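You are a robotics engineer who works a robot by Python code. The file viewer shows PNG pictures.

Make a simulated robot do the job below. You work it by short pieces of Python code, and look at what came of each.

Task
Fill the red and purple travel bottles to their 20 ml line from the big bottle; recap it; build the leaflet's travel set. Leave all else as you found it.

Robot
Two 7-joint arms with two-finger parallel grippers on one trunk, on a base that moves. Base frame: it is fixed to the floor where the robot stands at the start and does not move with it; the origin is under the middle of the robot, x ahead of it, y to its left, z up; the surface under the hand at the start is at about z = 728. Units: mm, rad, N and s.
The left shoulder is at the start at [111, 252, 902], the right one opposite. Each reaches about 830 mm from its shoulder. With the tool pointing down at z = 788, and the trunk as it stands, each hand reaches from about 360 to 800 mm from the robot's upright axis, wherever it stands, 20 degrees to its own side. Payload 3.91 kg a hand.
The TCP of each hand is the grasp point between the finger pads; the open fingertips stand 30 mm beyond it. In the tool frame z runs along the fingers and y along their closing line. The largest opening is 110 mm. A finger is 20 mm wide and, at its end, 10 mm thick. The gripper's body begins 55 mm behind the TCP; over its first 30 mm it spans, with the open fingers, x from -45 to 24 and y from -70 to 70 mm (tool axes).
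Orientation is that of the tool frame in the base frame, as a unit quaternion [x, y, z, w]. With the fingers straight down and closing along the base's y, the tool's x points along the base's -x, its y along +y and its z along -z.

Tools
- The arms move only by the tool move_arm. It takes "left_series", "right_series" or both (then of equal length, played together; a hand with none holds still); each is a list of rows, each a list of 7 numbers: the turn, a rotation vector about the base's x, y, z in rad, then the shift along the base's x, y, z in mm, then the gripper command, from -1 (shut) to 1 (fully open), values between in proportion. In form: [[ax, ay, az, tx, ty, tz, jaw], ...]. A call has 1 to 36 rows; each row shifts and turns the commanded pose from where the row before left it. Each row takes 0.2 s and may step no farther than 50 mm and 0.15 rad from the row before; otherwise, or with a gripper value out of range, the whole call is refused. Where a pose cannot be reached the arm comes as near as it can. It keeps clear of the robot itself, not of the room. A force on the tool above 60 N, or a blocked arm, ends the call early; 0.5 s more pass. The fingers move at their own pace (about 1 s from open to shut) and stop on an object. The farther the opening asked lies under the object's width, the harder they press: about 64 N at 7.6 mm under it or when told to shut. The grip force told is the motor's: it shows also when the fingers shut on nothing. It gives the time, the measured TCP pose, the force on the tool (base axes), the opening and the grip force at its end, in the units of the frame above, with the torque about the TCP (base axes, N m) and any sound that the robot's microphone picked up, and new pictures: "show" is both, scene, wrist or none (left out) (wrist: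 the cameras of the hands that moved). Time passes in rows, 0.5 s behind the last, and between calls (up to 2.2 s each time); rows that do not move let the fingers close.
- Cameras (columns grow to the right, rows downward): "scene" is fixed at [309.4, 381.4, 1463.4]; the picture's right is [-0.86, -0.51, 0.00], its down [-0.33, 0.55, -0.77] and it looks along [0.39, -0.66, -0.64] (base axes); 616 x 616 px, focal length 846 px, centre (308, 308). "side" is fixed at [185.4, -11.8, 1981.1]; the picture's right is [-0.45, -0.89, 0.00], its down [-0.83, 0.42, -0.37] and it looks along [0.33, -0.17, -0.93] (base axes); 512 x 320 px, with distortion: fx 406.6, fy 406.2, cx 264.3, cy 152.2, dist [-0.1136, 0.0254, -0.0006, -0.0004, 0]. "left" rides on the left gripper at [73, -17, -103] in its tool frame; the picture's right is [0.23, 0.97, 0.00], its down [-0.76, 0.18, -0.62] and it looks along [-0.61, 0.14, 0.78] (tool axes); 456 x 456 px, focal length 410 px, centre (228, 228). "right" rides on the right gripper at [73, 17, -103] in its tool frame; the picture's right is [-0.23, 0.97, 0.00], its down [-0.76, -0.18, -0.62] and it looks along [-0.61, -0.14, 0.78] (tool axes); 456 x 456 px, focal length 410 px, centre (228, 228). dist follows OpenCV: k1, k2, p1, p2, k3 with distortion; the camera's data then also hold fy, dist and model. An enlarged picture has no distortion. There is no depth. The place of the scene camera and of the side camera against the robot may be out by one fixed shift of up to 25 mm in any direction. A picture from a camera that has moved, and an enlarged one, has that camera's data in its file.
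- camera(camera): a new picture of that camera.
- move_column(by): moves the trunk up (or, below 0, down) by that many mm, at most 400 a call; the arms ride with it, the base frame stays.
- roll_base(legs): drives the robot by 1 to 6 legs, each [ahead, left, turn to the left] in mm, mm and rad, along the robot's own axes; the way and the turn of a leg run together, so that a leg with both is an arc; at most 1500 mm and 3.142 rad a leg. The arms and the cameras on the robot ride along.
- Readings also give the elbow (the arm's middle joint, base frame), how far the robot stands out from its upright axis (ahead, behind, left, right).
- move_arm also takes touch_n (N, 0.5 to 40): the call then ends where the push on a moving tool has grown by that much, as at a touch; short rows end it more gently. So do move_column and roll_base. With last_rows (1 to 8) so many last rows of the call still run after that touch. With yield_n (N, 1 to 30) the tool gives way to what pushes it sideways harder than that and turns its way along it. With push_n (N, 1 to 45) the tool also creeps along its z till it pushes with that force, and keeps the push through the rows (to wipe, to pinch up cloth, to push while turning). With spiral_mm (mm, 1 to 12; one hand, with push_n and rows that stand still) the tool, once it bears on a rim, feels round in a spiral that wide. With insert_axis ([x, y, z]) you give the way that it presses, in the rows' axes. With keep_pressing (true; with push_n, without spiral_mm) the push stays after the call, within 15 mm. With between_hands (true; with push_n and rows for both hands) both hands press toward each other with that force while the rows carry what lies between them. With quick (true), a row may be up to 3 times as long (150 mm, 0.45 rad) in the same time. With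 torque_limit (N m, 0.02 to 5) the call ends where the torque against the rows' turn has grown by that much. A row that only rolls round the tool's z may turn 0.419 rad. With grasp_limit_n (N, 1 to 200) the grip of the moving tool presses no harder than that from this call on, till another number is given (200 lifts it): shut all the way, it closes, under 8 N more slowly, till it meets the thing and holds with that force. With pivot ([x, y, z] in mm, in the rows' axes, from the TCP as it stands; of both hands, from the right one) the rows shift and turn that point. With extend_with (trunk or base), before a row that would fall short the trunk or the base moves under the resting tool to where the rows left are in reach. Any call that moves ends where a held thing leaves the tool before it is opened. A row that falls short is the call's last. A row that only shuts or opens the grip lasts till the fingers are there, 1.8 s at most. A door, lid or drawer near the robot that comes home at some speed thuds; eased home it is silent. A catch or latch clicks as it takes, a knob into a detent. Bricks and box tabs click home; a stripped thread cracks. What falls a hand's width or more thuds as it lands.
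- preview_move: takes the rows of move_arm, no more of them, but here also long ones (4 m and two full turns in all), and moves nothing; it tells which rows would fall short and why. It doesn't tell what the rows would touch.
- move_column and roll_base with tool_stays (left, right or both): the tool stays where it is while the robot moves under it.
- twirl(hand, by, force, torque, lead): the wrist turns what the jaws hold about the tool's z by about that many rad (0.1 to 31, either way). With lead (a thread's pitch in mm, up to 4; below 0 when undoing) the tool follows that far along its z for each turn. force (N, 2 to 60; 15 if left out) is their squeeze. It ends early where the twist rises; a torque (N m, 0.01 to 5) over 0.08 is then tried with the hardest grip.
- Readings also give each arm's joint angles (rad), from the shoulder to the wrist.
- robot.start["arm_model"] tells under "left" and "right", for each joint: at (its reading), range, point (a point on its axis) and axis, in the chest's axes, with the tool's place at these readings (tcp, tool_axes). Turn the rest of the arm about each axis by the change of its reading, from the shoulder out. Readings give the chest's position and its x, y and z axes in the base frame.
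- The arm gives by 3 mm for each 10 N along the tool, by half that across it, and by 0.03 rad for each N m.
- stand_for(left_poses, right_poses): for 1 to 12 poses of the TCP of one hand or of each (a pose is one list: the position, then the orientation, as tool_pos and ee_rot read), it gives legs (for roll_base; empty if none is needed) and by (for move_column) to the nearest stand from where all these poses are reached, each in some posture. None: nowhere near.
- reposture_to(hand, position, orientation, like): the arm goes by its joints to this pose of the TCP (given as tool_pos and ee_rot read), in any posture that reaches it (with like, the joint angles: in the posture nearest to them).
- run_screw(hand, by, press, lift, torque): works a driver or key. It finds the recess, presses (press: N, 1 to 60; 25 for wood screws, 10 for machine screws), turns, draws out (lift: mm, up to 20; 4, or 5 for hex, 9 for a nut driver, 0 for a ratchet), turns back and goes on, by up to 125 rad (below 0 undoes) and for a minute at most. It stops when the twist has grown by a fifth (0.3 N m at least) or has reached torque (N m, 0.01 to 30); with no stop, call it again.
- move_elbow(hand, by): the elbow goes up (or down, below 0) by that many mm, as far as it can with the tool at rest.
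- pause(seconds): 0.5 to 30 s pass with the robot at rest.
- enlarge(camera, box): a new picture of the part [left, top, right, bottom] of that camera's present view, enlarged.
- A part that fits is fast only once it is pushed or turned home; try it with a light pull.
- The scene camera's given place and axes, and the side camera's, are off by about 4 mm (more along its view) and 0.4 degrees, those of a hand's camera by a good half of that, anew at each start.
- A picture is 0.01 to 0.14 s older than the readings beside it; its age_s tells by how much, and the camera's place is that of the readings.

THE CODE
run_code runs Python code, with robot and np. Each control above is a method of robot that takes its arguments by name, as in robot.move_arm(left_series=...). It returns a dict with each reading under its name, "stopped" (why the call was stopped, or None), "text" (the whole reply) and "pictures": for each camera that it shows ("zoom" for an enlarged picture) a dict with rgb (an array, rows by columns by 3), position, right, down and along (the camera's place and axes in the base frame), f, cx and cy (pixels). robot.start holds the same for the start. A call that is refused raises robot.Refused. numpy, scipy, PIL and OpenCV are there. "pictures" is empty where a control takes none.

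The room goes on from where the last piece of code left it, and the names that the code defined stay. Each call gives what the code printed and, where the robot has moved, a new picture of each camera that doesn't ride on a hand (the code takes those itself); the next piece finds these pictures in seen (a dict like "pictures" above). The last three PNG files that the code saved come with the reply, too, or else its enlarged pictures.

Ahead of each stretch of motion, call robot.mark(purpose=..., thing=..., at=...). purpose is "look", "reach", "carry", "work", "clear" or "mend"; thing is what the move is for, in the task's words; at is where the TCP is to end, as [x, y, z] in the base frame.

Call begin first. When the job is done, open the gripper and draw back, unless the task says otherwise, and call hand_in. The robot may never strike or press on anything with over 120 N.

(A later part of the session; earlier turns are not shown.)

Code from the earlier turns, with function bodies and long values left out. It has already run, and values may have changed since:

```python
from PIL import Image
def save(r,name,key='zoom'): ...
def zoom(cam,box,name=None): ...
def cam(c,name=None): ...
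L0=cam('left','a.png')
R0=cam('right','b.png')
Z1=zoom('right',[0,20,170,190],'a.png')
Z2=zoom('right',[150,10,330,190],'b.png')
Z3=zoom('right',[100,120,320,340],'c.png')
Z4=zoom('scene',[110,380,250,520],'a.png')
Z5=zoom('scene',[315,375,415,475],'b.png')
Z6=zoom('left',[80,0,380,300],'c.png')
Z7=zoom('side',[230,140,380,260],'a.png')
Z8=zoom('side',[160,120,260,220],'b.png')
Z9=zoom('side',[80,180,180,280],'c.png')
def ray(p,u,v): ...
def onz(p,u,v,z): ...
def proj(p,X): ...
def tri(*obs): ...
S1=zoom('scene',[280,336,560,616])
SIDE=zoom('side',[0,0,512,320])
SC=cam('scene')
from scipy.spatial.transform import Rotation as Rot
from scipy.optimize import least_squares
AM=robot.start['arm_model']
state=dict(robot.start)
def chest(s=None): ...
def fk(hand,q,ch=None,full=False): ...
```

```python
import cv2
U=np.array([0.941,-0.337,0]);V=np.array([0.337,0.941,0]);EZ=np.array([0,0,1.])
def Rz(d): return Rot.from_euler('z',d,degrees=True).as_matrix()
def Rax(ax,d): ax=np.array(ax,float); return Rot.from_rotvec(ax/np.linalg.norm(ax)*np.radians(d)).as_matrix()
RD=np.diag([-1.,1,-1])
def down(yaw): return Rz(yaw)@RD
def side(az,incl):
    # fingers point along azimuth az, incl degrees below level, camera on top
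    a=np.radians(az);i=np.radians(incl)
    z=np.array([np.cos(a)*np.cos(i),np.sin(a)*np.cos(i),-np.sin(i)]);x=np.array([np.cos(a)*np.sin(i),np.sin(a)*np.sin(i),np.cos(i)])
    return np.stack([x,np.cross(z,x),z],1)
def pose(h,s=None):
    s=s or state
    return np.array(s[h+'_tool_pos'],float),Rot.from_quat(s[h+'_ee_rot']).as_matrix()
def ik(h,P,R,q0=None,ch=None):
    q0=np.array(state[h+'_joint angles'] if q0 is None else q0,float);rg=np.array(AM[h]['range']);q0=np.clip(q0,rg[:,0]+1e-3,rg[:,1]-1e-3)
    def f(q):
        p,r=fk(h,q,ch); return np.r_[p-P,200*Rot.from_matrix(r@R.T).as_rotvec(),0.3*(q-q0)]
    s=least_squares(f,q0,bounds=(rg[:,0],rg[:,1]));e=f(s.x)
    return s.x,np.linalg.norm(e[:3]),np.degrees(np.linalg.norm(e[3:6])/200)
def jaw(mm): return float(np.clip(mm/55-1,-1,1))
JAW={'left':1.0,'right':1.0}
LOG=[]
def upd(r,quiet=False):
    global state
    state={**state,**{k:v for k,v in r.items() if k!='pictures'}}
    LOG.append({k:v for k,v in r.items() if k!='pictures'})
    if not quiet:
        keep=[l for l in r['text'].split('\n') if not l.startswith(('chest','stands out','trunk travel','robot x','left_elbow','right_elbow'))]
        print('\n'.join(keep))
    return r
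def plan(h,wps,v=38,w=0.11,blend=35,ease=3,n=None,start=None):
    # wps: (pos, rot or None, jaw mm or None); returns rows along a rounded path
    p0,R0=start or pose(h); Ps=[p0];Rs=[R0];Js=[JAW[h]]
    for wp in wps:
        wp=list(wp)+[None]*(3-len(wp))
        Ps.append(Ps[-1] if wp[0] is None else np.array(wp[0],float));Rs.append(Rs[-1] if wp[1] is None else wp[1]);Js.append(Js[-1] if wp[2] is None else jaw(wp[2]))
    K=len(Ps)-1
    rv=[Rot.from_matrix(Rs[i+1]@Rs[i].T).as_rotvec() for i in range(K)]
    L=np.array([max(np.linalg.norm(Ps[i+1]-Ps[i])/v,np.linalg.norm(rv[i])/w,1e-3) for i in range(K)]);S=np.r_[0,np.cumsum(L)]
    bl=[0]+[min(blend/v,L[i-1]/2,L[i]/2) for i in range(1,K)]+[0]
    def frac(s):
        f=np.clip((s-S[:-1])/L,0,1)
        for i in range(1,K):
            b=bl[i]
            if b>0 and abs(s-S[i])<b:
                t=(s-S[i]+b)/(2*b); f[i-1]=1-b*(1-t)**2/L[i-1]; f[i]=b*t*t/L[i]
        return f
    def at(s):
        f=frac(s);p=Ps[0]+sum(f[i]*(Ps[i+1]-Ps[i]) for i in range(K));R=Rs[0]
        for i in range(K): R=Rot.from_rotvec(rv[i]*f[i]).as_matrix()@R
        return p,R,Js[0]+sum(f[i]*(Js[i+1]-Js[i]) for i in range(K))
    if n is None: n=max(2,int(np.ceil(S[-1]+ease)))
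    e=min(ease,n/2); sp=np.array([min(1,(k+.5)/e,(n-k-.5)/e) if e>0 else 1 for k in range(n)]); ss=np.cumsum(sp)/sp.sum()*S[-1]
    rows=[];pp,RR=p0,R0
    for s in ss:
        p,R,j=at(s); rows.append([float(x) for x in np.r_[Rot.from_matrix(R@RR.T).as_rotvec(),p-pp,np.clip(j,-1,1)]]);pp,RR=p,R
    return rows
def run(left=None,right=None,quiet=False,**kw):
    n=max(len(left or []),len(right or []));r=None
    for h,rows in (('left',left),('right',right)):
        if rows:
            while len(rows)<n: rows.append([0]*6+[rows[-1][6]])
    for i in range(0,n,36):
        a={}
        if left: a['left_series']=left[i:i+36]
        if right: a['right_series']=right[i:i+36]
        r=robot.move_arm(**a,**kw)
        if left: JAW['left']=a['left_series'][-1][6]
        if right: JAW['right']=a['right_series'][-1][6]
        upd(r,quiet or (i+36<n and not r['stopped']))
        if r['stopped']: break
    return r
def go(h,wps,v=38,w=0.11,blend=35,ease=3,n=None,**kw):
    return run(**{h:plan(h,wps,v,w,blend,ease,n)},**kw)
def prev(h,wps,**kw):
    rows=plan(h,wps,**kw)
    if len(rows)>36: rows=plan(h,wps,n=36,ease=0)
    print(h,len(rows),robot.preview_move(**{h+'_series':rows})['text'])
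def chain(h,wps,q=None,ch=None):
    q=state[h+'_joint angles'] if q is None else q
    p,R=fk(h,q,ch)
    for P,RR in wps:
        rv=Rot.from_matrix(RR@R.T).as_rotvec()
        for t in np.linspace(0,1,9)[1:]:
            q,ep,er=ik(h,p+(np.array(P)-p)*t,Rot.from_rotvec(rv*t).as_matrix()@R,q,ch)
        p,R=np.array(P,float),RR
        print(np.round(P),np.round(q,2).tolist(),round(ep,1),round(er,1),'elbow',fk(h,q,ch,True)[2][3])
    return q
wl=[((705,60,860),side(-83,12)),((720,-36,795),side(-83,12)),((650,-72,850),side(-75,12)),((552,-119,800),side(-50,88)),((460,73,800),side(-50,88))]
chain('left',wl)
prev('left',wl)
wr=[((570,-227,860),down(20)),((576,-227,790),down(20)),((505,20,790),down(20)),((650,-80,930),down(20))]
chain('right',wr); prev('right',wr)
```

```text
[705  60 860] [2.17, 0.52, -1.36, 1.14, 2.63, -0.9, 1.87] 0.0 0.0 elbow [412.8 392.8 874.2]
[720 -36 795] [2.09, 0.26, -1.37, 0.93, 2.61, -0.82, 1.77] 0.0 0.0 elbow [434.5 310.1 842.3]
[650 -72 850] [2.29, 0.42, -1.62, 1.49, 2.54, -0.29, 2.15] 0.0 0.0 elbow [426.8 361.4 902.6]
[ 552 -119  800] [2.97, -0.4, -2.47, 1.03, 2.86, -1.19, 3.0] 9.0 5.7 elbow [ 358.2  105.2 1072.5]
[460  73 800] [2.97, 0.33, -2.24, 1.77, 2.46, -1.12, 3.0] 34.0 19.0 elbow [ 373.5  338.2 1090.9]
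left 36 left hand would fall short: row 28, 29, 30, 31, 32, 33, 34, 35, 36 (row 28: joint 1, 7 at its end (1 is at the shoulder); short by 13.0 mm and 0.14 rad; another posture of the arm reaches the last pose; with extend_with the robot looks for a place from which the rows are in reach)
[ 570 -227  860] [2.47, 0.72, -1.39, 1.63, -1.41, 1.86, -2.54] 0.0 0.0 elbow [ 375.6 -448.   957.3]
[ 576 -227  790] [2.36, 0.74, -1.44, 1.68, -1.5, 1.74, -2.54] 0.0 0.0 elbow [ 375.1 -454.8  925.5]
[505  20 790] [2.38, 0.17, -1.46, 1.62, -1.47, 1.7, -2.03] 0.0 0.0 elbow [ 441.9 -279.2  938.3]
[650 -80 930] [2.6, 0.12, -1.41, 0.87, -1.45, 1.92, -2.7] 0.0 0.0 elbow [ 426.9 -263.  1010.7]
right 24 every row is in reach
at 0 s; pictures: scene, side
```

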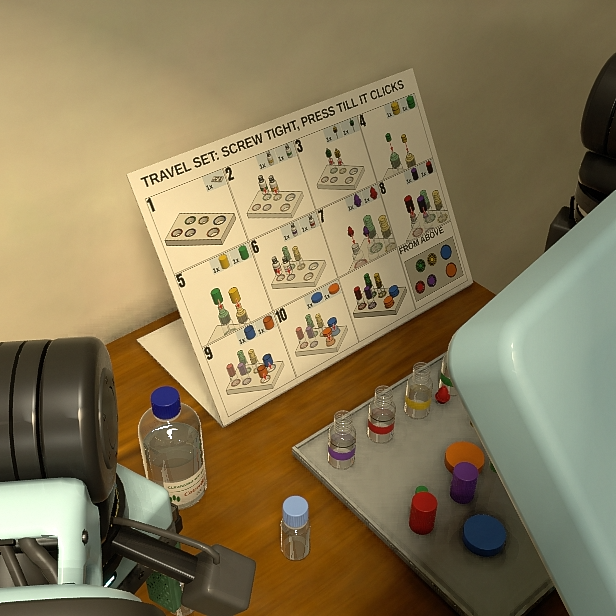

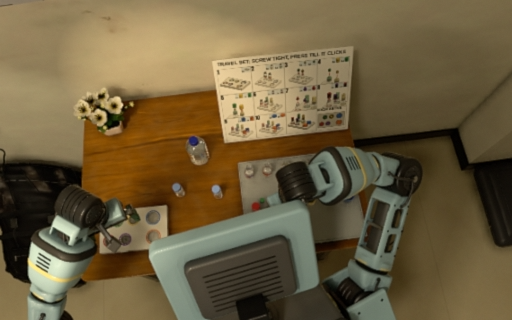

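```python
q0=np.array(state['left_joint angles'])
for P,R in [((690,90,900),side(-83,12)),((660,110,930),side(-70,20)),((620,120,950),side(-60,30))]:
    q,ep,er=ik('left',np.array(P),R,[2.3,0.55,-1.4,1.3,-0.5,0.9,-1.3]);print(np.round(q,2).tolist(),ep,er)
    for t in np.linspace(0,1,7):
        p,r,pts=fk('left',q0+(q-q0)*t,full=True);print('   ',p,np.round(r[:,2],2).tolist(),'tip',p+30*r[:,2])
q,ep,er=ik('left',np.array((690,90,900)),side(-83,12),[2.3,0.55,-1.4,1.3,-0.5,0.9,-1.3])
chain('left',wl[1:],q)
print('flowers',onz(SIDE,400/3,330/3,900),onz(SIDE,360/3,390/3,740),onz(SIDE,320/3,355/3,900))
print('leaflet top',tri((SC,127,174),(SIDE,647/3,197/3)),tri((SC,413,69),(SIDE,1047/3,154/3)),tri((SC,222,427),(SIDE,683/3,429/3)),tri((SC,474,284),(SIDE,1030/3,389/3)))
```

```text
[2.26, 0.62, -1.41, 1.23, -0.45, 0.91, -1.23] 2.1931418881434385e-05 1.1660448059500198e-05
    [ 540.1  223.5 1002.7] [-0.0, 0.0, -1.0] tip [540.1 223.6 972.7]
    [665.9 208.4 995.2] [0.5, -0.12, -0.86] tip [681.  204.8 969.5]
    [ 761.8  206.8 1030.1] [0.86, -0.17, -0.47] tip [ 787.7  201.7 1015.9]
    [ 801.9  190.  1073.4] [0.95, -0.3, -0.03] tip [ 830.5  180.9 1072.6]
    [ 789.5  147.4 1079.7] [0.78, -0.57, 0.24] tip [ 813.   130.2 1086.9]
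    [ 745.4  100.5 1019.2] [0.47, -0.87, 0.16] tip [ 759.5   74.5 1024.2]
    [690.  90. 900.] [0.12, -0.97, -0.21] tip [693.6  60.9 893.8]
[2.52, 0.79, -1.64, 1.56, -0.63, 0.63, -0.83] 0.0003875762726775972 0.00022471063422614497
    [ 540.1  223.5 1002.7] [-0.0, 0.0, -1.0] tip [540.1 223.6 972.7]
    [654. 226. 999.] [0.51, -0.03, -0.86] tip [669.4 225.  973.3]
    [ 737.4  232.1 1041. ] [0.88, -0.05, -0.47] tip [ 763.9  230.7 1027. ]
    [ 766.8  212.  1092.2] [0.98, -0.2, -0.03] tip [ 796.2  205.9 1091.5]
    [ 747.6  162.  1103.3] [0.83, -0.51, 0.21] tip [ 772.6  146.7 1109.6]
    [ 703.7  113.2 1044.9] [0.57, -0.82, 0.08] tip [ 720.8   88.7 1047.3]
    [660. 110. 930.] [0.32, -0.88, -0.34] tip [669.6  83.5 919.7]
[2.85, 0.84, -1.9, 1.78, -0.92, 0.57, -0.31] 0.0008490393797907708 0.0005378793332343826
    [ 540.1  223.5 1002.7] [-0.0, 0.0, -1.0] tip [540.1 223.6 972.7]
    [ 649.8  234.9 1013.5] [0.56, 0.04, -0.83] tip [666.7 236.1 988.7]
    [ 721.   239.5 1077.4] [0.93, 0.04, -0.36] tip [ 748.9  240.6 1066.5]
    [ 730.4  204.2 1141.8] [0.98, -0.18, 0.1] tip [ 759.7  198.7 1144.9]
    [ 693.7  139.8 1145.6] [0.79, -0.56, 0.26] tip [ 717.3  123.  1153.3]
    [ 647.    95.9 1068.9] [0.56, -0.83, -0.01] tip [ 663.7   71.  1068.5]
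    [620. 120. 950.] [0.43, -0.75, -0.5] tip [633.   97.5 935. ]
[720 -36 795] [2.1, 0.26, -1.42, 0.93, -0.47, 0.81, -1.4] 0.0 0.0 elbow [435.2 310.9 847.3]
[650 -72 850] [2.31, 0.42, -1.64, 1.49, -0.53, 0.28, -1.05] 0.0 0.0 elbow [426.9 361.1 907.8]
[ 552 -119  800] [2.93, -0.33, -2.3, 1.1, -0.52, 1.18, 0.1] 0.0 0.0 elbow [ 368.7  123.7 1071.9]
[460  73 800] [2.97, 0.39, -2.05, 2.0, -1.06, 1.15, 0.48] 0.0 0.0 elbow [ 366.7  355.5 1091.5]
flowers [893.9 100.5 900. ] [943.3 187.4 740. ] [903.9 186.2 900. ]
leaflet top (array([ 866.4, -186. ,  995.9]), [3.5, 3.5]) (array([ 724.8, -582.1,  993.2]), [0.8, 0.8]) (array([ 732.3, -138.1,  722.9]), [3.3, 3.3]) (array([ 585.7, -537. ,  724.4]), [0.5, 0.5])
at 0 s; pictures: none, as the robot has not moved
```

```python
robot.mark(purpose='reach',thing='red travel bottle',at=[576,-227,790])
r=go('right',[((572,-226,868),down(20),44)])
R1=cam('right','a.png'); ST1=dict(state)
```

```text
clock: 2.7
left_tool_pos: [541.2, 223.4, 1004.1]
left_ee_rot: [0.0, 1.0, 0.0, 0.0]
left_ft_force: [0.6, -1.2, -0.3]
left_ft_torque: [0.03, 0.03, -0.02]
left_opening: 110.3
left_grasp_force: 0.1
left_joint angles: [2.831, 0.632, -1.482, 1.447, 1.988, -2.014, 0.93]
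right_tool_pos: [571.7, -223.9, 868.5]
right_ee_rot: [-0.174, 0.985, 0.001, 0.0]
right_ft_force: [-0.5, 0.2, 0.5]
right_ft_torque: [0.0, 0.04, -0.02]
right_opening: 43.7
right_grasp_force: 0.1
right_joint angles: [2.519, 0.702, -1.429, 1.606, -1.377, 1.85, -2.546]
right joints allow a turn about the tool's z of: [5.585, -0.349]
at 3 s; pictures: scene, side, a.png
```

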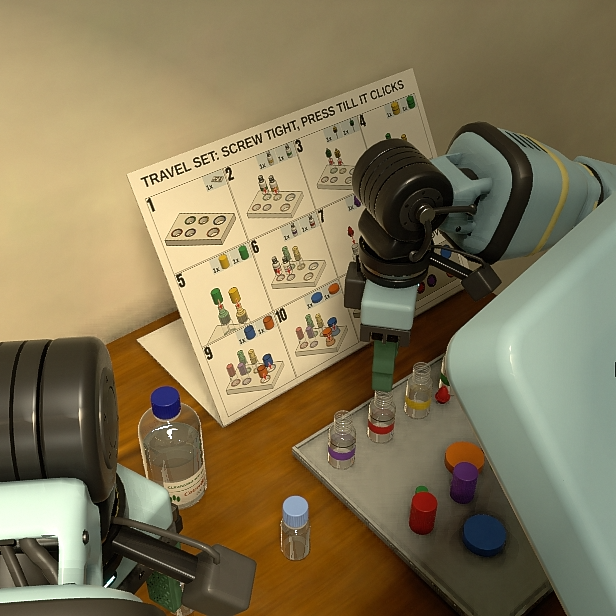

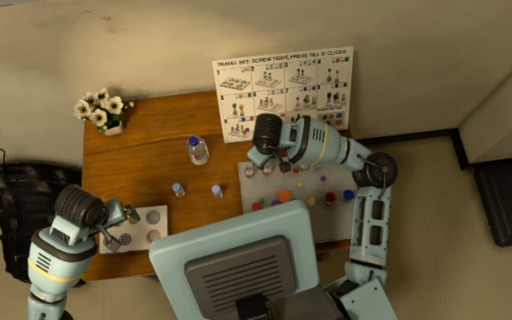

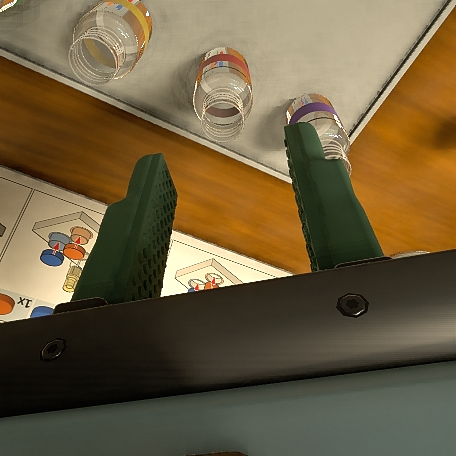

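```python
print(r['text'])
print(fk('right',state['right_joint angles'])[0],R1['position'])
A1=zoom('scene',[330,320,460,450],'a.png');A2=zoom('right',[170,20,370,220],'b.png');A3=zoom('side',[230,140,370,250],'c.png')
```

```text
clock: 2.7
left_tool_pos: [541.2, 223.4, 1004.1]
left_ee_rot: [0.0, 1.0, 0.0, 0.0]
left_ft_force: [0.6, -1.2, -0.3]
left_ft_torque: [0.03, 0.03, -0.02]
left_opening: 110.3
left_grasp_force: 0.1
left_joint angles: [2.831, 0.632, -1.482, 1.447, 1.988, -2.014, 0.93]
left_elbow: [355.5, 424.1, 1050.8]
right_tool_pos: [571.7, -223.9, 868.5]
right_ee_rot: [-0.174, 0.985, 0.001, 0.0]
right_ft_force: [-0.5, 0.2, 0.5]
right_ft_torque: [0.0, 0.04, -0.02]
right_opening: 43.7
right_grasp_force: 0.1
right_joint angles: [2.519, 0.702, -1.429, 1.606, -1.377, 1.85, -2.546]
right_elbow: [375.3, -442.0, 966.2]
right joints allow a turn about the tool's z of: [5.585, -0.349]
trunk travel left (down, up): [-165.0, 350.0]
robot x, y, heading: [0.3, 1.8, -0.003]
stands out: [625.0, 324.0, 496.0, 516.0]
chest position: [95.8, -0.3, 914.0]
chest axes: [[0.7528, 0.0, -0.6583], [0.0, 1.0, 0.0], [0.6583, 0.0, 0.7528]]
[ 572.  -223.7  867.7] [ 497.8 -232.9  970.1]
at 3 s; pictures: a.png, b.png, c.png
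```

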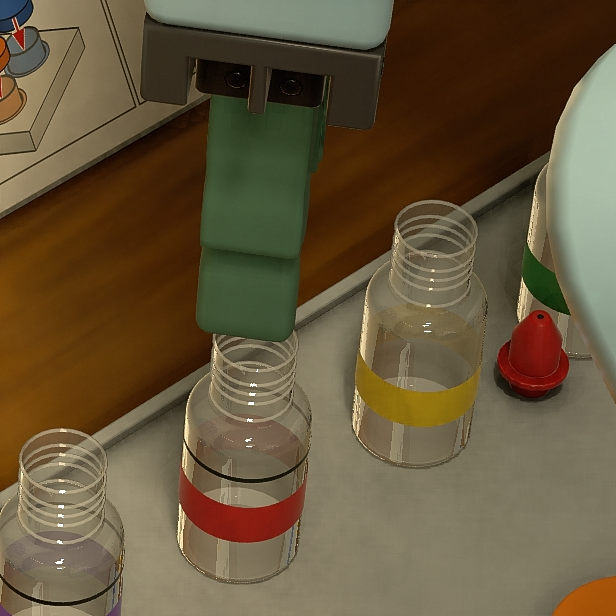

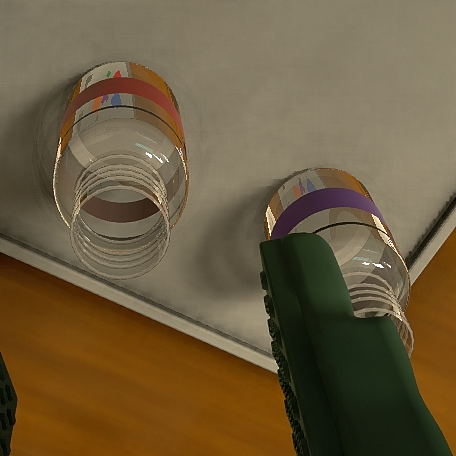

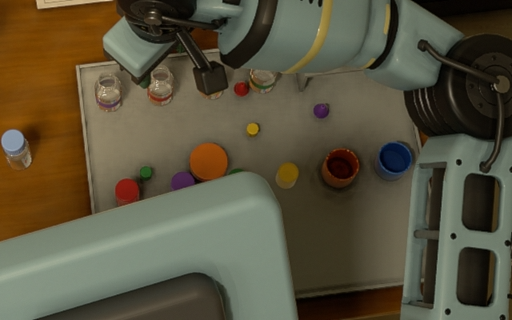

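```python
def circ(c,r,n=EZ,k=72):
    n=np.array(n,float);n/=np.linalg.norm(n);a=np.cross(n,[1,0,0] if abs(n[0])<.9 else [0,1,0]);a/=np.linalg.norm(a);b=np.cross(n,a)
    t=np.linspace(0,2*np.pi,k);return np.array(c,float)+r*(np.outer(np.cos(t),a)+np.outer(np.sin(t),b))
def show(p,name,curves=(),scale=2,gain=1.0,grid=0,pts=(),gamma=1.0):
    im=np.clip(255*(p['rgb']/255.*gain)**gamma,0,255).astype(np.uint8)
    im=cv2.resize(im,None,fx=scale,fy=scale,interpolation=cv2.INTER_CUBIC)
    for c in curves:
        uv=proj(p,c)*scale-0.5
        cv2.polylines(im,[np.round(uv*16).astype(np.int32)],False,(0,255,255),1,cv2.LINE_AA,4)
    for q in pts:
        cv2.circle(im,tuple(np.round((np.array(q)*scale-.5)*16).astype(int).tolist()),24,(255,0,255),-1,cv2.LINE_AA,4)
    if grid:
        for g in range(0,max(p['rgb'].shape),grid):
            cv2.putText(im,str(g),(g*scale,10),0,0.35,(255,255,255));cv2.putText(im,str(g),(0,g*scale),0,0.35,(255,255,255))
            for g2 in range(0,max(p['rgb'].shape),grid): cv2.circle(im,(g*scale,g2*scale),1,(255,255,255),-1)
    Image.fromarray(im).save(name)
def fingers(h,s=None):
    s=s or state;P,R=pose(h,s);o=s[h+'_opening']/2;out=[]
    for sg in (1,-1):
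        out.append(np.array([[10,sg*o,-40],[10,sg*o,30],[-10,sg*o,30],[-10,sg*o,-40],[-10,sg*o,30],[-10,sg*(o+10),30],[10,sg*(o+10),30],[10,sg*o,30]])@R.T+P)
    return out
print(tri((Z3,286,258),(A2,120.5,231.5)))
A4=zoom('right',[100,90,340,330])
show(A4,'a.png',fingers('right'),gain=1.5);show(A1,'b.png',fingers('right'),scale=1)
```

```text
(array([ 571.4, -226.7,  803.5]), [0.7, 0.7])
at 3 s; pictures: a.png, b.png
```

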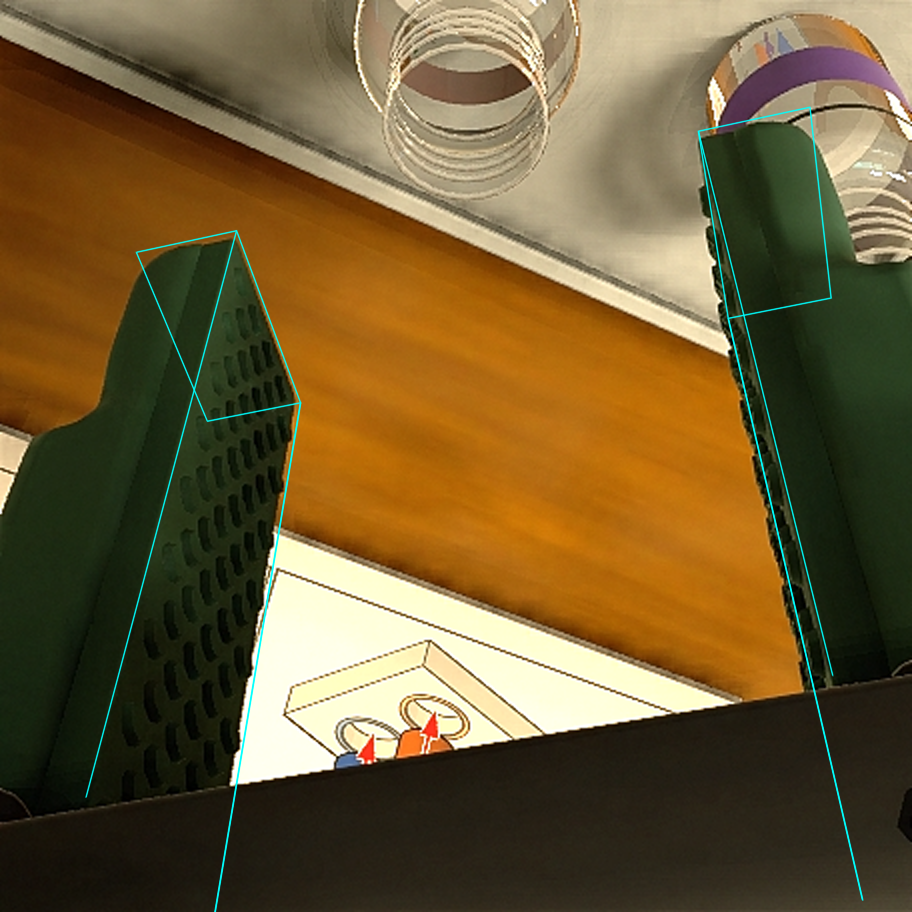

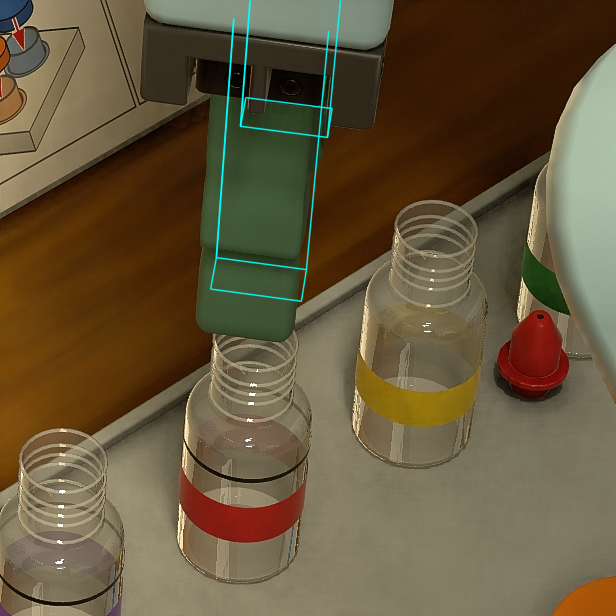

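```python
B1=zoom('right',[185,70,261,146]);B2=zoom('right',[58,20,134,96]);B3=zoom('scene',[320,390,423,493])
show(B1,'a.png',grid=50);show(B2,'b.png',grid=50);show(Z3,'c.png',grid=50,gain=1.5)
```

```text
at 3 s; pictures: a.png, b.png, c.png
```

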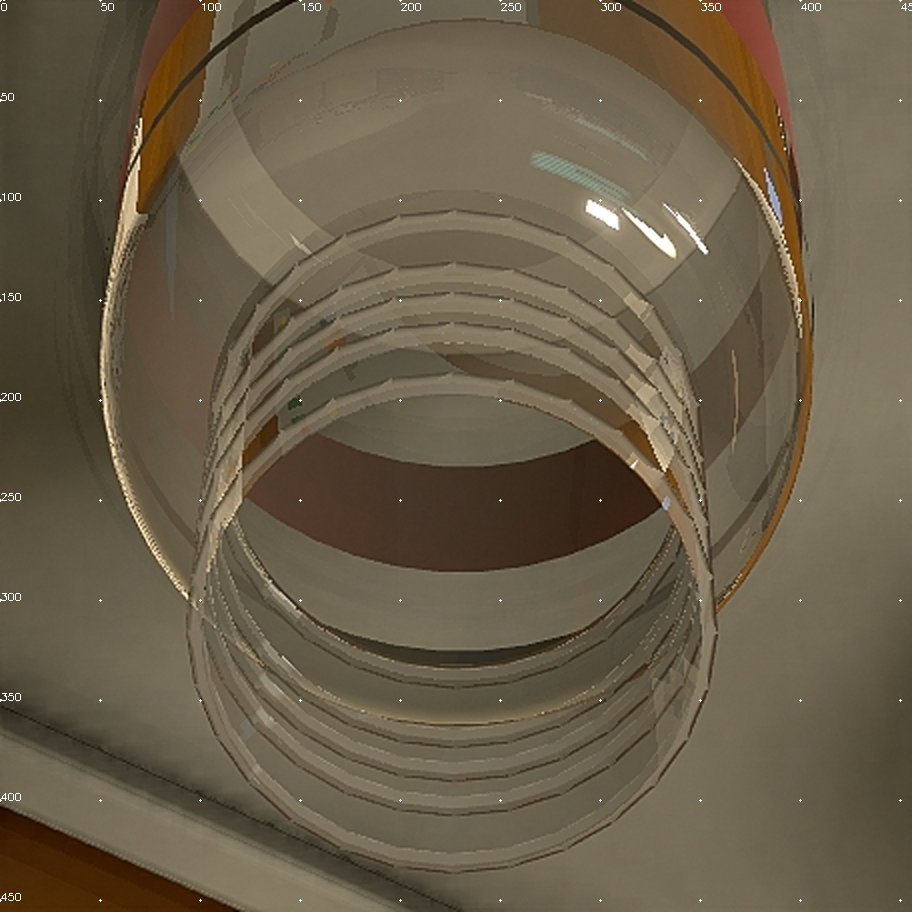

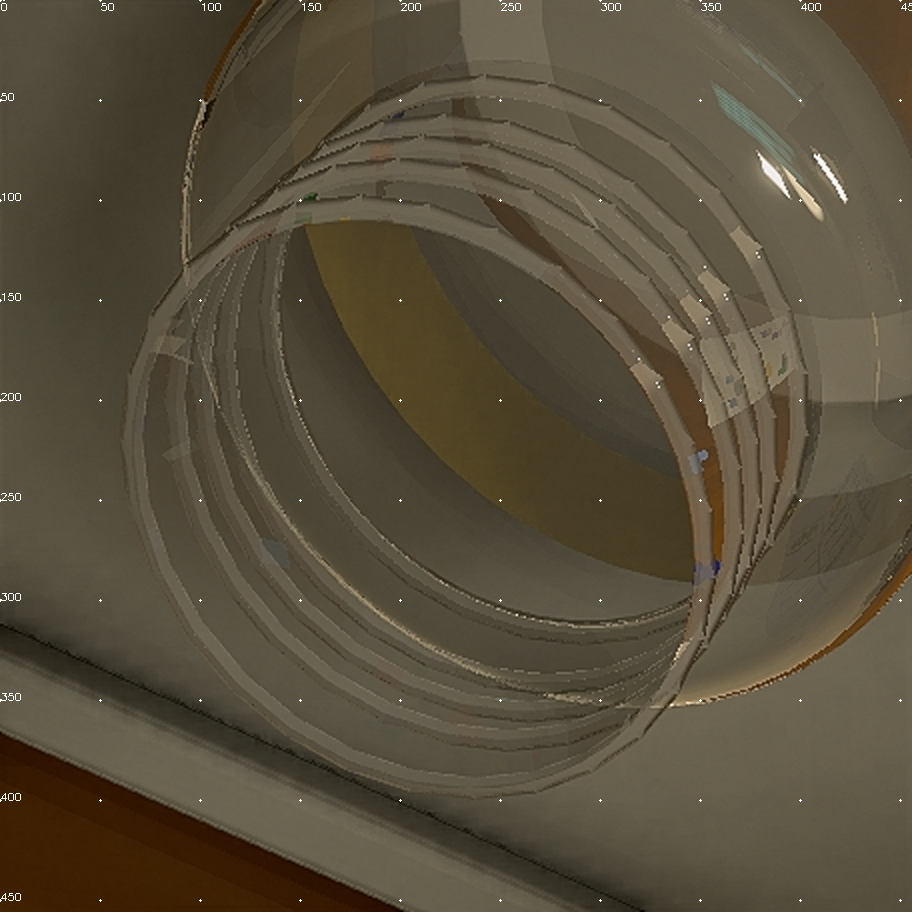

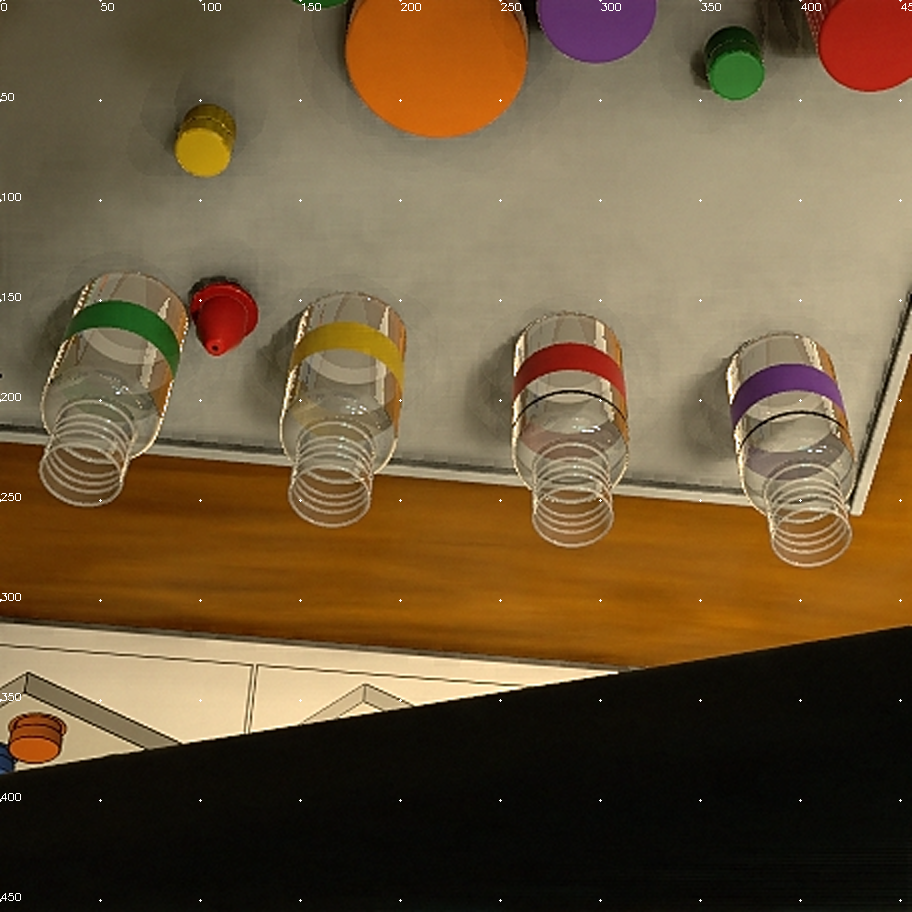

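```python
def bbox_res(p,c,r,bb,n=EZ):
    uv=proj(p,circ(c,r,n,181));m=[uv[:,0].min(),uv[:,0].max(),uv[:,1].min(),uv[:,1].max()]
    d=np.linalg.norm(np.array(c)-p['position'])
    return [(a-b)*d/p['f'] for a,b in zip(m,bb) if b is not None]
def fitbb(obs,c0,r0,fixr=False,fixz=None,n=EZ):
    def f(x):
        out=sum([bbox_res(p,x[:3],x[3],bb,n) for p,bb in obs],[])
        if fixr: out.append(100*(x[3]-r0))
        if fixz is not None: out.append(100*(x[2]-fixz))
        return np.array(out)
    s=least_squares(f,np.r_[c0,r0]);return np.round(s.x,2).tolist(),np.round(s.fun,2).tolist()
print(fitbb([(B1,(93.5,358.5,187,436.5)),(Z3,(266,306.5,None,273.5))],[572,-227,800],10))
print(fitbb([(B2,(61,357,98,399)),(Z3,(144,186,None,263.5))],[552,-283,800],10))
print(fitbb([(Z5,(368,481,65,None))],[576,-227,792],10,fixz=792))
print(fitbb([(B1,(93.5,358.5,187,436.5))],[572,-227,800],10,fixr=True))
```

```text
([571.89, -226.67, 803.69, 9.46], [-0.46, -0.54, -0.34, -0.37, 0.73, 0.47, 0.43])
([554.67, -281.32, 799.68, 9.82], [-0.95, -0.67, -0.11, 0.08, 1.04, 0.83, -0.46])
([572.72, -223.17, 792.0, 10.09], [0.0, 0.0, 0.0, 0.0])
([576.05, -225.8, 795.05, 10.0], [0.0, -0.0, -0.0, 0.01, -0.0])
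at 3 s; pictures: none, as the robot has not moved
```

```python
PICS=[]
_cam=cam
def cam(c,name=None):
    r=robot.camera(camera=c)
    if name: save(r,name,c)
    p=r['pictures'][c]
    if c in('left','right'): PICS.append((c,p,pose(c)))
    return p
print(robot.camera(camera='right').keys())
r=go('right',[((573.3,-226.3,787),down(20),44)],v=22)
R2=cam('right','a.png');C1=zoom('right',[170,170,300,300]);show(C1,'b.png',grid=50,gain=1.5)
print(R2['position'],R2['position']-down(20)@[73,17,-103]); A5=zoom('scene',[330,340,460,470],'c.png')
```

```text
dict_keys(['stopped', 'text', 'taken', 'pictures'])
clock: 4.4
left_tool_pos: [541.2, 223.5, 1003.9]
left_ee_rot: [0.0, 1.0, 0.0, 0.0]
left_ft_force: [0.2, 0.6, 0.5]
left_ft_torque: [0.0, 0.0, -0.04]
left_opening: 110.3
left_grasp_force: 0.1
left_joint angles: [2.824, 0.635, -1.484, 1.452, 1.984, -2.009, 0.93]
right_tool_pos: [573.2, -228.6, 785.3]
right_ee_rot: [-0.174, 0.985, 0.0, -0.001]
right_ft_force: [0.5, 0.4, -0.6]
right_ft_torque: [0.0, 0.0, 0.01]
right_opening: 43.7
right_grasp_force: 0.0
right_joint angles: [2.381, 0.75, -1.485, 1.689, -1.482, 1.71, -2.539]
right joints allow a turn about the tool's z of: [5.585, -0.349]
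[ 499.9 -237.   889.1] [ 574.3 -228.   786.1]
at 4 s; pictures: scene, side, a.png, b.png, c.png
```

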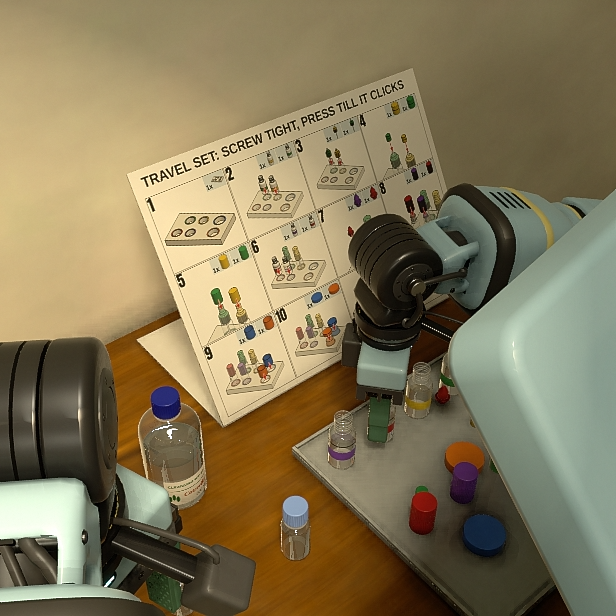

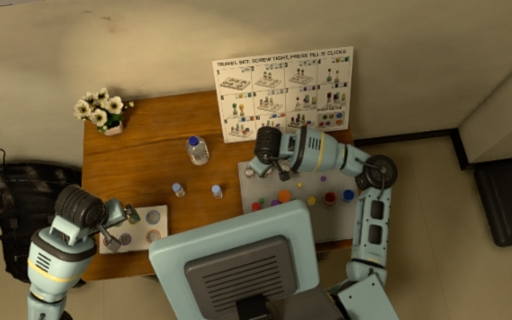

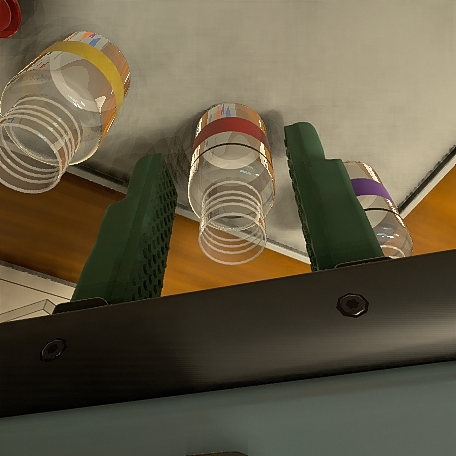

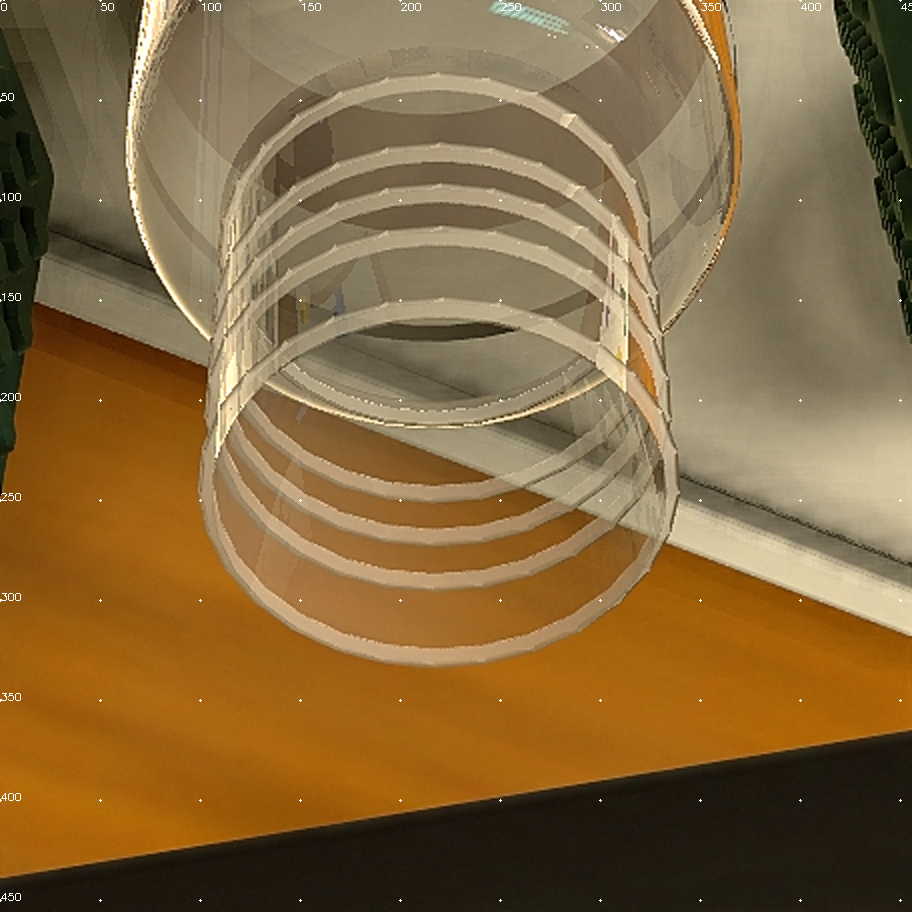

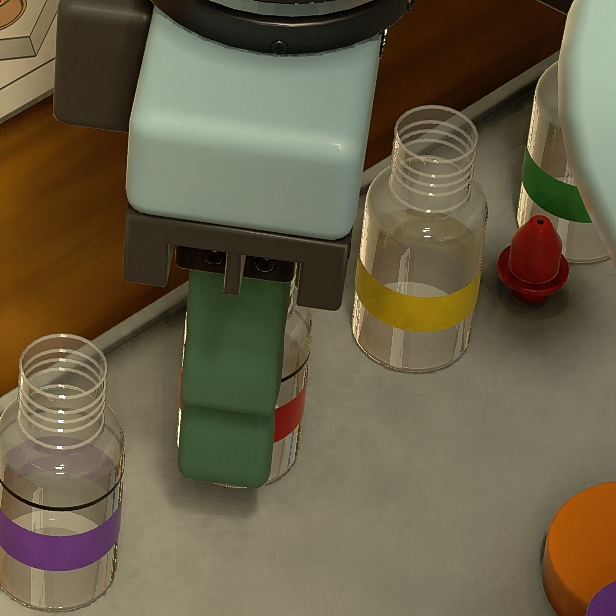

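```python
print(fitbb([(B1,(93.5,358.5,187,436.5)),(C1,(99.5,339.5,148.5,333))],[572,-227,800],10))
for rr in (9.5,9.75,10): print(rr,fitbb([(B1,(93.5,358.5,187,436.5))],[572,-227,800],rr,fixr=True)[0],fitbb([(C1,(99.5,339.5,148.5,333))],[572,-227,800],rr,fixr=True))
tip=down(20)@[0,31.85,30]
for nm,p1,p2 in [('read',[571.7,-223.9,868.5],[573.2,-228.6,785.3]),('cmd',[572,-226,868],[573.6,-228.4,786.5]),('cam',[572.2,-223.9,867.1],[574.3,-228,786.1])]:
    print(nm,proj(A1,p1+tip)-[246,336],proj(A5,p2+tip)-[224,486])
print(fk('right',state['right_joint angles'])[0],state['chest position'])
```

```text
([573.28, -226.4, 801.43, 9.61], [-0.33, -0.39, 0.06, 0.02, 0.33, 0.42, -0.04, -0.04])
9.5 [572.14, -226.15, 803.81, 9.5] ([572.71, -226.86, 802.21, 9.5], [-0.02, 0.02, 0.02, -0.02, -0.0])
9.75 [574.1, -225.97, 799.43, 9.75] ([574.63, -226.59, 799.93, 9.75], [-0.02, 0.02, 0.02, -0.03, -0.0])
10 [576.05, -225.8, 795.05, 10.0] ([576.54, -226.32, 797.64, 10.0], [-0.02, 0.02, 0.02, -0.03, -0.0])
read [  9.9 -40.9] [ 14.7 -47.6]
cmd [ 12.9 -45.6] [ 13.1 -51.2]
cam [  7.5 -37.2] [  9.5 -50.1]
[ 574.6 -226.5  786.2] [95.8, 0.7, 916.4]
at 4 s; pictures: none, as the robot has not moved
```

```python
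CAL={k:np.zeros(6) for k in('scene','side','left','right')}
def kind(p):
    if np.linalg.norm(np.array(p['position'])-[309.4,381.4,1463.4])<1: return 'scene'
    if np.linalg.norm(np.array(p['position'])-[185.4,-11.8,1981.1])<1: return 'side'
    return p.get('hand','right')
for p in (L0,Z6): p['hand']='left'
def corr(p,c=None):
    c=CAL[kind(p)] if c is None else c
    M=np.stack([p['right'],p['down'],p['along']],1);M2=M@Rot.from_rotvec(c[3:]).as_matrix()
    return {**p,'position':np.array(p['position'])+M@c[:3],'right':M2[:,0],'down':M2[:,1],'along':M2[:,2]}
OBS={'redm':[(Z5,425,103),(Z3,286.2,257.7),(B1,226,311),(C1,219.5,240),(Z8,439,147)],
'purm':[(Z5,175,257),(Z3,405,268),(Z8,381,154)],
'yelm':[(A1,435,229),(Z3,165,248),(B2,209,248)],
'rcap':[(S1,318,364),(Z2,409,302),(Z8,402,273),(A3,127,189)],
'pcap':[(S1,408,298),(Z2,238,283)],
'blid':[(S1,450,432),(Z2,328,115)],
'olid':[(S1,407,262),(Z2,140,311),(A3,209,160)],
'tray':[(S1,29,246),(Z3,430,257),(Z8,346,136),(A3,76,64)],
'rnoz':[(A1,540.5,316),(Z3,107.5,174)],
'ybut':[(Z1,400,366),(A3,253,128)],
'pnoz':[(Z1,175,390),(A3,322,108)],
'ycap':[(Z1,304,222),(A3,287,172)],
'ojar':[(Z1,115,207),(A3,342,162)],
'gbut':[(Z2,323,324),(Z8,424,254),(S1,312,339)],
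'big':[(Z4,242,70),(Z8,205,64)],
'b1':[(S1,34,372),(Z8,277,218),(A3,12,139)],
'b2':[(Z8,149,213),(Z9,406,20)],
'hb':[(Z6,101,115),(Z9,333,116)],'ho':[(Z6,152,20),(Z9,334,176)],'hc':[(Z6,6,125),(Z9,376,78)],
'lf1':[(SC,127,174),(SIDE,647/3,197/3)],'lf3':[(SC,222,427),(Z8,304,73)],}
names=list(OBS);ks=list(CAL)
X0=np.array([tri(*OBS[n])[0] if n!='b2' else onz(Z8,149,213,795) for n in names])
def f(x):
    C={k:x[6*i:6*i+6] for i,k in enumerate(ks)};sh=x[24:27];X=x[27:].reshape(-1,3);out=[]
    for n,Xi in zip(names,X):
        for p,u,v in OBS[n]:
            k=kind(p);d=np.linalg.norm(Xi-p['position']);sig=np.hypot(1.5*d/p['f'],0.8 if k in('left','right') else 0.3)
            out+=list((proj(corr(p,C[k]),Xi)-[u,v])*d/p['f']/sig)
    for k,p in(('scene',SC),('side',SIDE)):
        M=np.stack([p['right'],p['down'],p['along']],1);out+=list((C[k][:3]-M.T@sh)/[2,2,4])+list(C[k][3:]/0.005)
    for k in('left','right'): out+=list(C[k][:3]/[.7,.7,1.5])+list(C[k][3:]/0.003)
    out+=list(sh/12);out.append((X[names.index('b2'),2]-X[names.index('b1'),2])/.5)
    return np.array(out)
s=least_squares(f,np.r_[np.zeros(27),X0.ravel()],loss='soft_l1')
print(np.sqrt(np.mean(s.fun**2)),s.x[24:27])
for i,k in enumerate(ks): CAL[k]=s.x[6*i:6*i+6];print(k,CAL[k][:3],np.degrees(CAL[k][3:]).round(2).tolist())
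PT=dict(zip(names,s.x[27:].reshape(-1,3)))
for n in names: print(n,PT[n],'u,v',round(PT[n]@U),round(PT[n]@V))
```

```text
0.34813336354484564 [  4.6 -13.3  -2.7]
scene [ 3.2 -6.4 17.9] [-0.01, 0.01, -0.04]
side [ 9.6 -8.6  2.8] [0.05, -0.14, 0.04]
left [-0. -0. -0.] [0.01, -0.01, 0.01]
right [ 0.1 -0.1 -0.4] [0.04, 0.09, -0.02]
redm [ 572.6 -226.2  801.4] u,v 615 -20
purm [ 592.6 -172.3  801.1] u,v 616 38
yelm [ 553.2 -280.2  801.3] u,v 615 -77
rcap [ 482.1 -140.2  770. ] u,v 501 31
pcap [ 462.2 -197.   768.8] u,v 501 -30
blid [ 421.7 -156.9  742.4] u,v 450 -6
olid [ 476.2 -237.1  744.6] u,v 528 -63
tray [ 645.8 -156.3  736.5] u,v 660 71
rnoz [ 534.3 -309.5  756.9] u,v 607 -111
ybut [ 487.4 -297.8  745. ] u,v 559 -116
pnoz [ 468.5 -372.   765.5] u,v 566 -192
ycap [ 422.  -303.2  764.7] u,v 499 -143
ojar [ 405.4 -362.8  759.3] u,v 504 -205
gbut [ 496.4 -170.3  744.9] u,v 525 7
big [726.2 -54.6 866. ] u,v 702 193
b1 [579.2 -54.2 796.1] u,v 563 144
b2 [639.6  52.9 796.1] u,v 584 265
hb [602.4 161.6 734.2] u,v 512 355
ho [545.8 182.9 732.3] u,v 452 356
hc [619.5 107.8 737.3] u,v 547 310
lf1 [ 871.8 -198.   993.7] u,v 887 108
lf3 [ 735.7 -148.2  726.2] u,v 742 108
at 4 s; pictures: none, as the robot has not moved
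```

```python
CMD={'right':(np.array([573.6,-227.6,786.0]),down(20)),'left':(np.array([540.7,223.4,1003.8]),down(0))}
_plan=plan
def plan(h,wps,v=38,w=0.11,blend=35,ease=3,n=None,start=None):
    return _plan(h,wps,v,w,blend,ease,n,start or CMD[h])
def run(left=None,right=None,quiet=False,**kw):
    n=max(len(left or []),len(right or []));r=None
    for h,rows in (('left',left),('right',right)):
        if rows:
            while len(rows)<n: rows.append([0]*6+[rows[-1][6]])
    for i in range(0,n,36):
        a={}
        if left: a['left_series']=left[i:i+36]
        if right: a['right_series']=right[i:i+36]
        r=robot.move_arm(**a,**kw); upd(r,True)
        for h in('left','right'):
            rows=a.get(h+'_series')
            if not rows: continue
            JAW[h]=rows[-1][6];P,R=CMD[h]
            for row in rows: P=P+np.array(row[3:6]);R=Rot.from_rotvec(row[:3]).as_matrix()@R
            Pm,Rm=pose(h)
            if r['stopped'] or 'pivot' in kw or 'push_n' in kw or 'yield_n' in kw or np.linalg.norm(Pm-P)>6:
                P=Pm
                if np.linalg.norm(Rot.from_matrix(Rm@R.T).as_rotvec())>0.012: R=Rm
            CMD[h]=(P,R)
        if r['stopped']: break
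    if not quiet: brief(r,[h for h,x in(('left',left),('right',right)) if x])
    return r
def brief(r,hs=('left','right')):
    std=('clock','left_','right_','chest','stands out','trunk travel','robot x','left joints','right joints')
    for l in r['text'].split('\n'):
        if not l.startswith(std) or 'mean' in l: print('  !',l)
    for h in hs:
        P,R=pose(h)
        print(f"t={r['clock']} {h} pos",P,'cmd',CMD[h][0],'rot err deg',np.degrees(Rot.from_matrix(R@CMD[h][1].T).as_rotvec()).round(2).tolist(),'F',r[h+'_ft_force'],'T',r[h+'_ft_torque'],'open',r[h+'_opening'],'grip',r[h+'_grasp_force'],'q',np.round(r[h+'_joint angles'],2).tolist())
def grip(h,mm=0,limit=None,n=1,**kw):
    if limit: kw['grasp_limit_n']=limit
    return run(**{h:[[0,0,0,0,0,0,jaw(mm)] for _ in range(n)]},**kw)
r=grip('right',0,25)
C2=zoom('right',[150,80,330,280],'a.png')
```

```text
! left_mean force: [-0.06, -0.13, 0.42]
  ! right_mean force: [-0.03, -0.23, -0.15]
t=5.6 right pos [ 573.1 -228.6  785.3] cmd [ 573.6 -227.6  786. ] rot err deg [0.11, 0.02, 0.04] F [-0.8, -0.1, -0.3] T [-0.02, -0.02, 0.01] open 27.9 grip 23.1 q [2.38, 0.75, -1.48, 1.69, -1.48, 1.71, -2.54]
at 6 s; pictures: scene, side, a.png
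```

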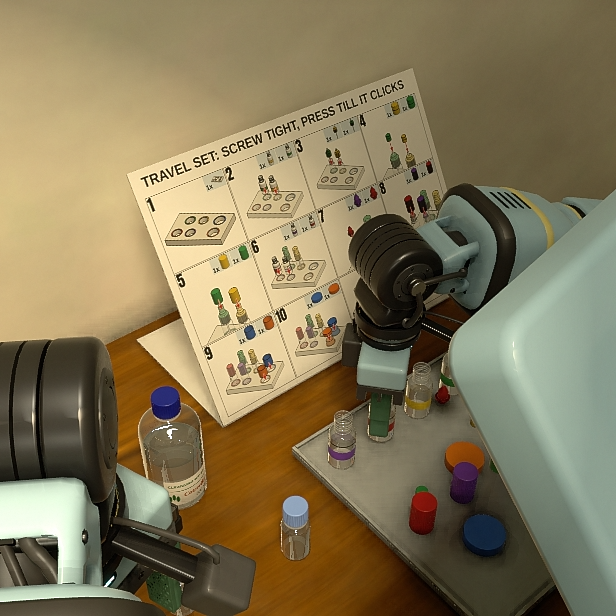

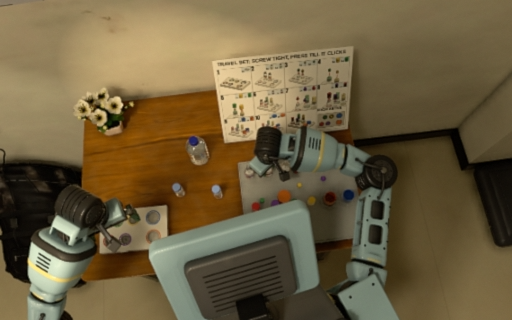

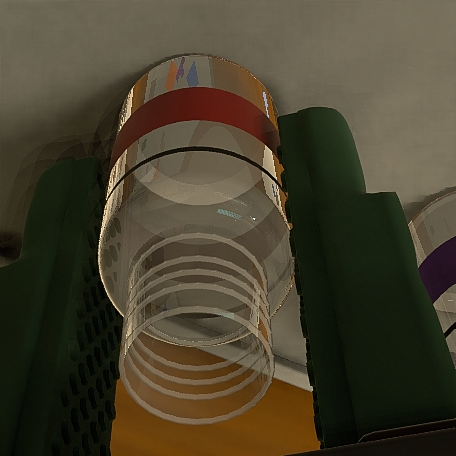

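```python
robot.mark(purpose='carry',thing='red travel bottle',at=[650,-112,783])
r=go('right',[((574,-227,878),),((650,-112,878),),((650,-112,792),)],v=30,blend=25)
def line(h,d,step=2.0,jw=None):
    d=np.array(d,float);n=max(1,int(np.ceil(np.linalg.norm(d)/step)))
    return [[0,0,0]+[float(x) for x in d/n]+[JAW[h] if jw is None else jaw(jw)] for _ in range(n)]
r=run(right=line('right',[0,0,-16],2),touch_n=3)
C3=zoom('right',[150,80,330,280],'a.png')
```

```text
t=8.9 right pos [ 649.8 -111.8  790.4] cmd [ 650. -112.  792.] rot err deg [0.11, 0.02, 0.04] F [-0.3, 0.5, -1.0] T [0.0, -0.02, 0.0] open 27.8 grip 21.4 q [2.4, 0.32, -1.5, 1.2, -1.51, 1.7, -2.6]
  ! stopped in row 8 (right hand): the force on the tool changed by as much as was asked; the commanded pose now lies on the row's line, as far along as the tool got
t=11.3 right pos [ 647.2 -111.4  778. ] cmd [ 647.2 -111.4  778. ] rot err deg [0.11, 0.02, 0.04] F [-0.6, -0.3, 0.6] T [-0.03, 0.02, 0.03] open 27.8 grip 21.5 q [2.38, 0.33, -1.51, 1.22, -1.52, 1.68, -2.59]
at 11 s; pictures: scene, side, a.png
```

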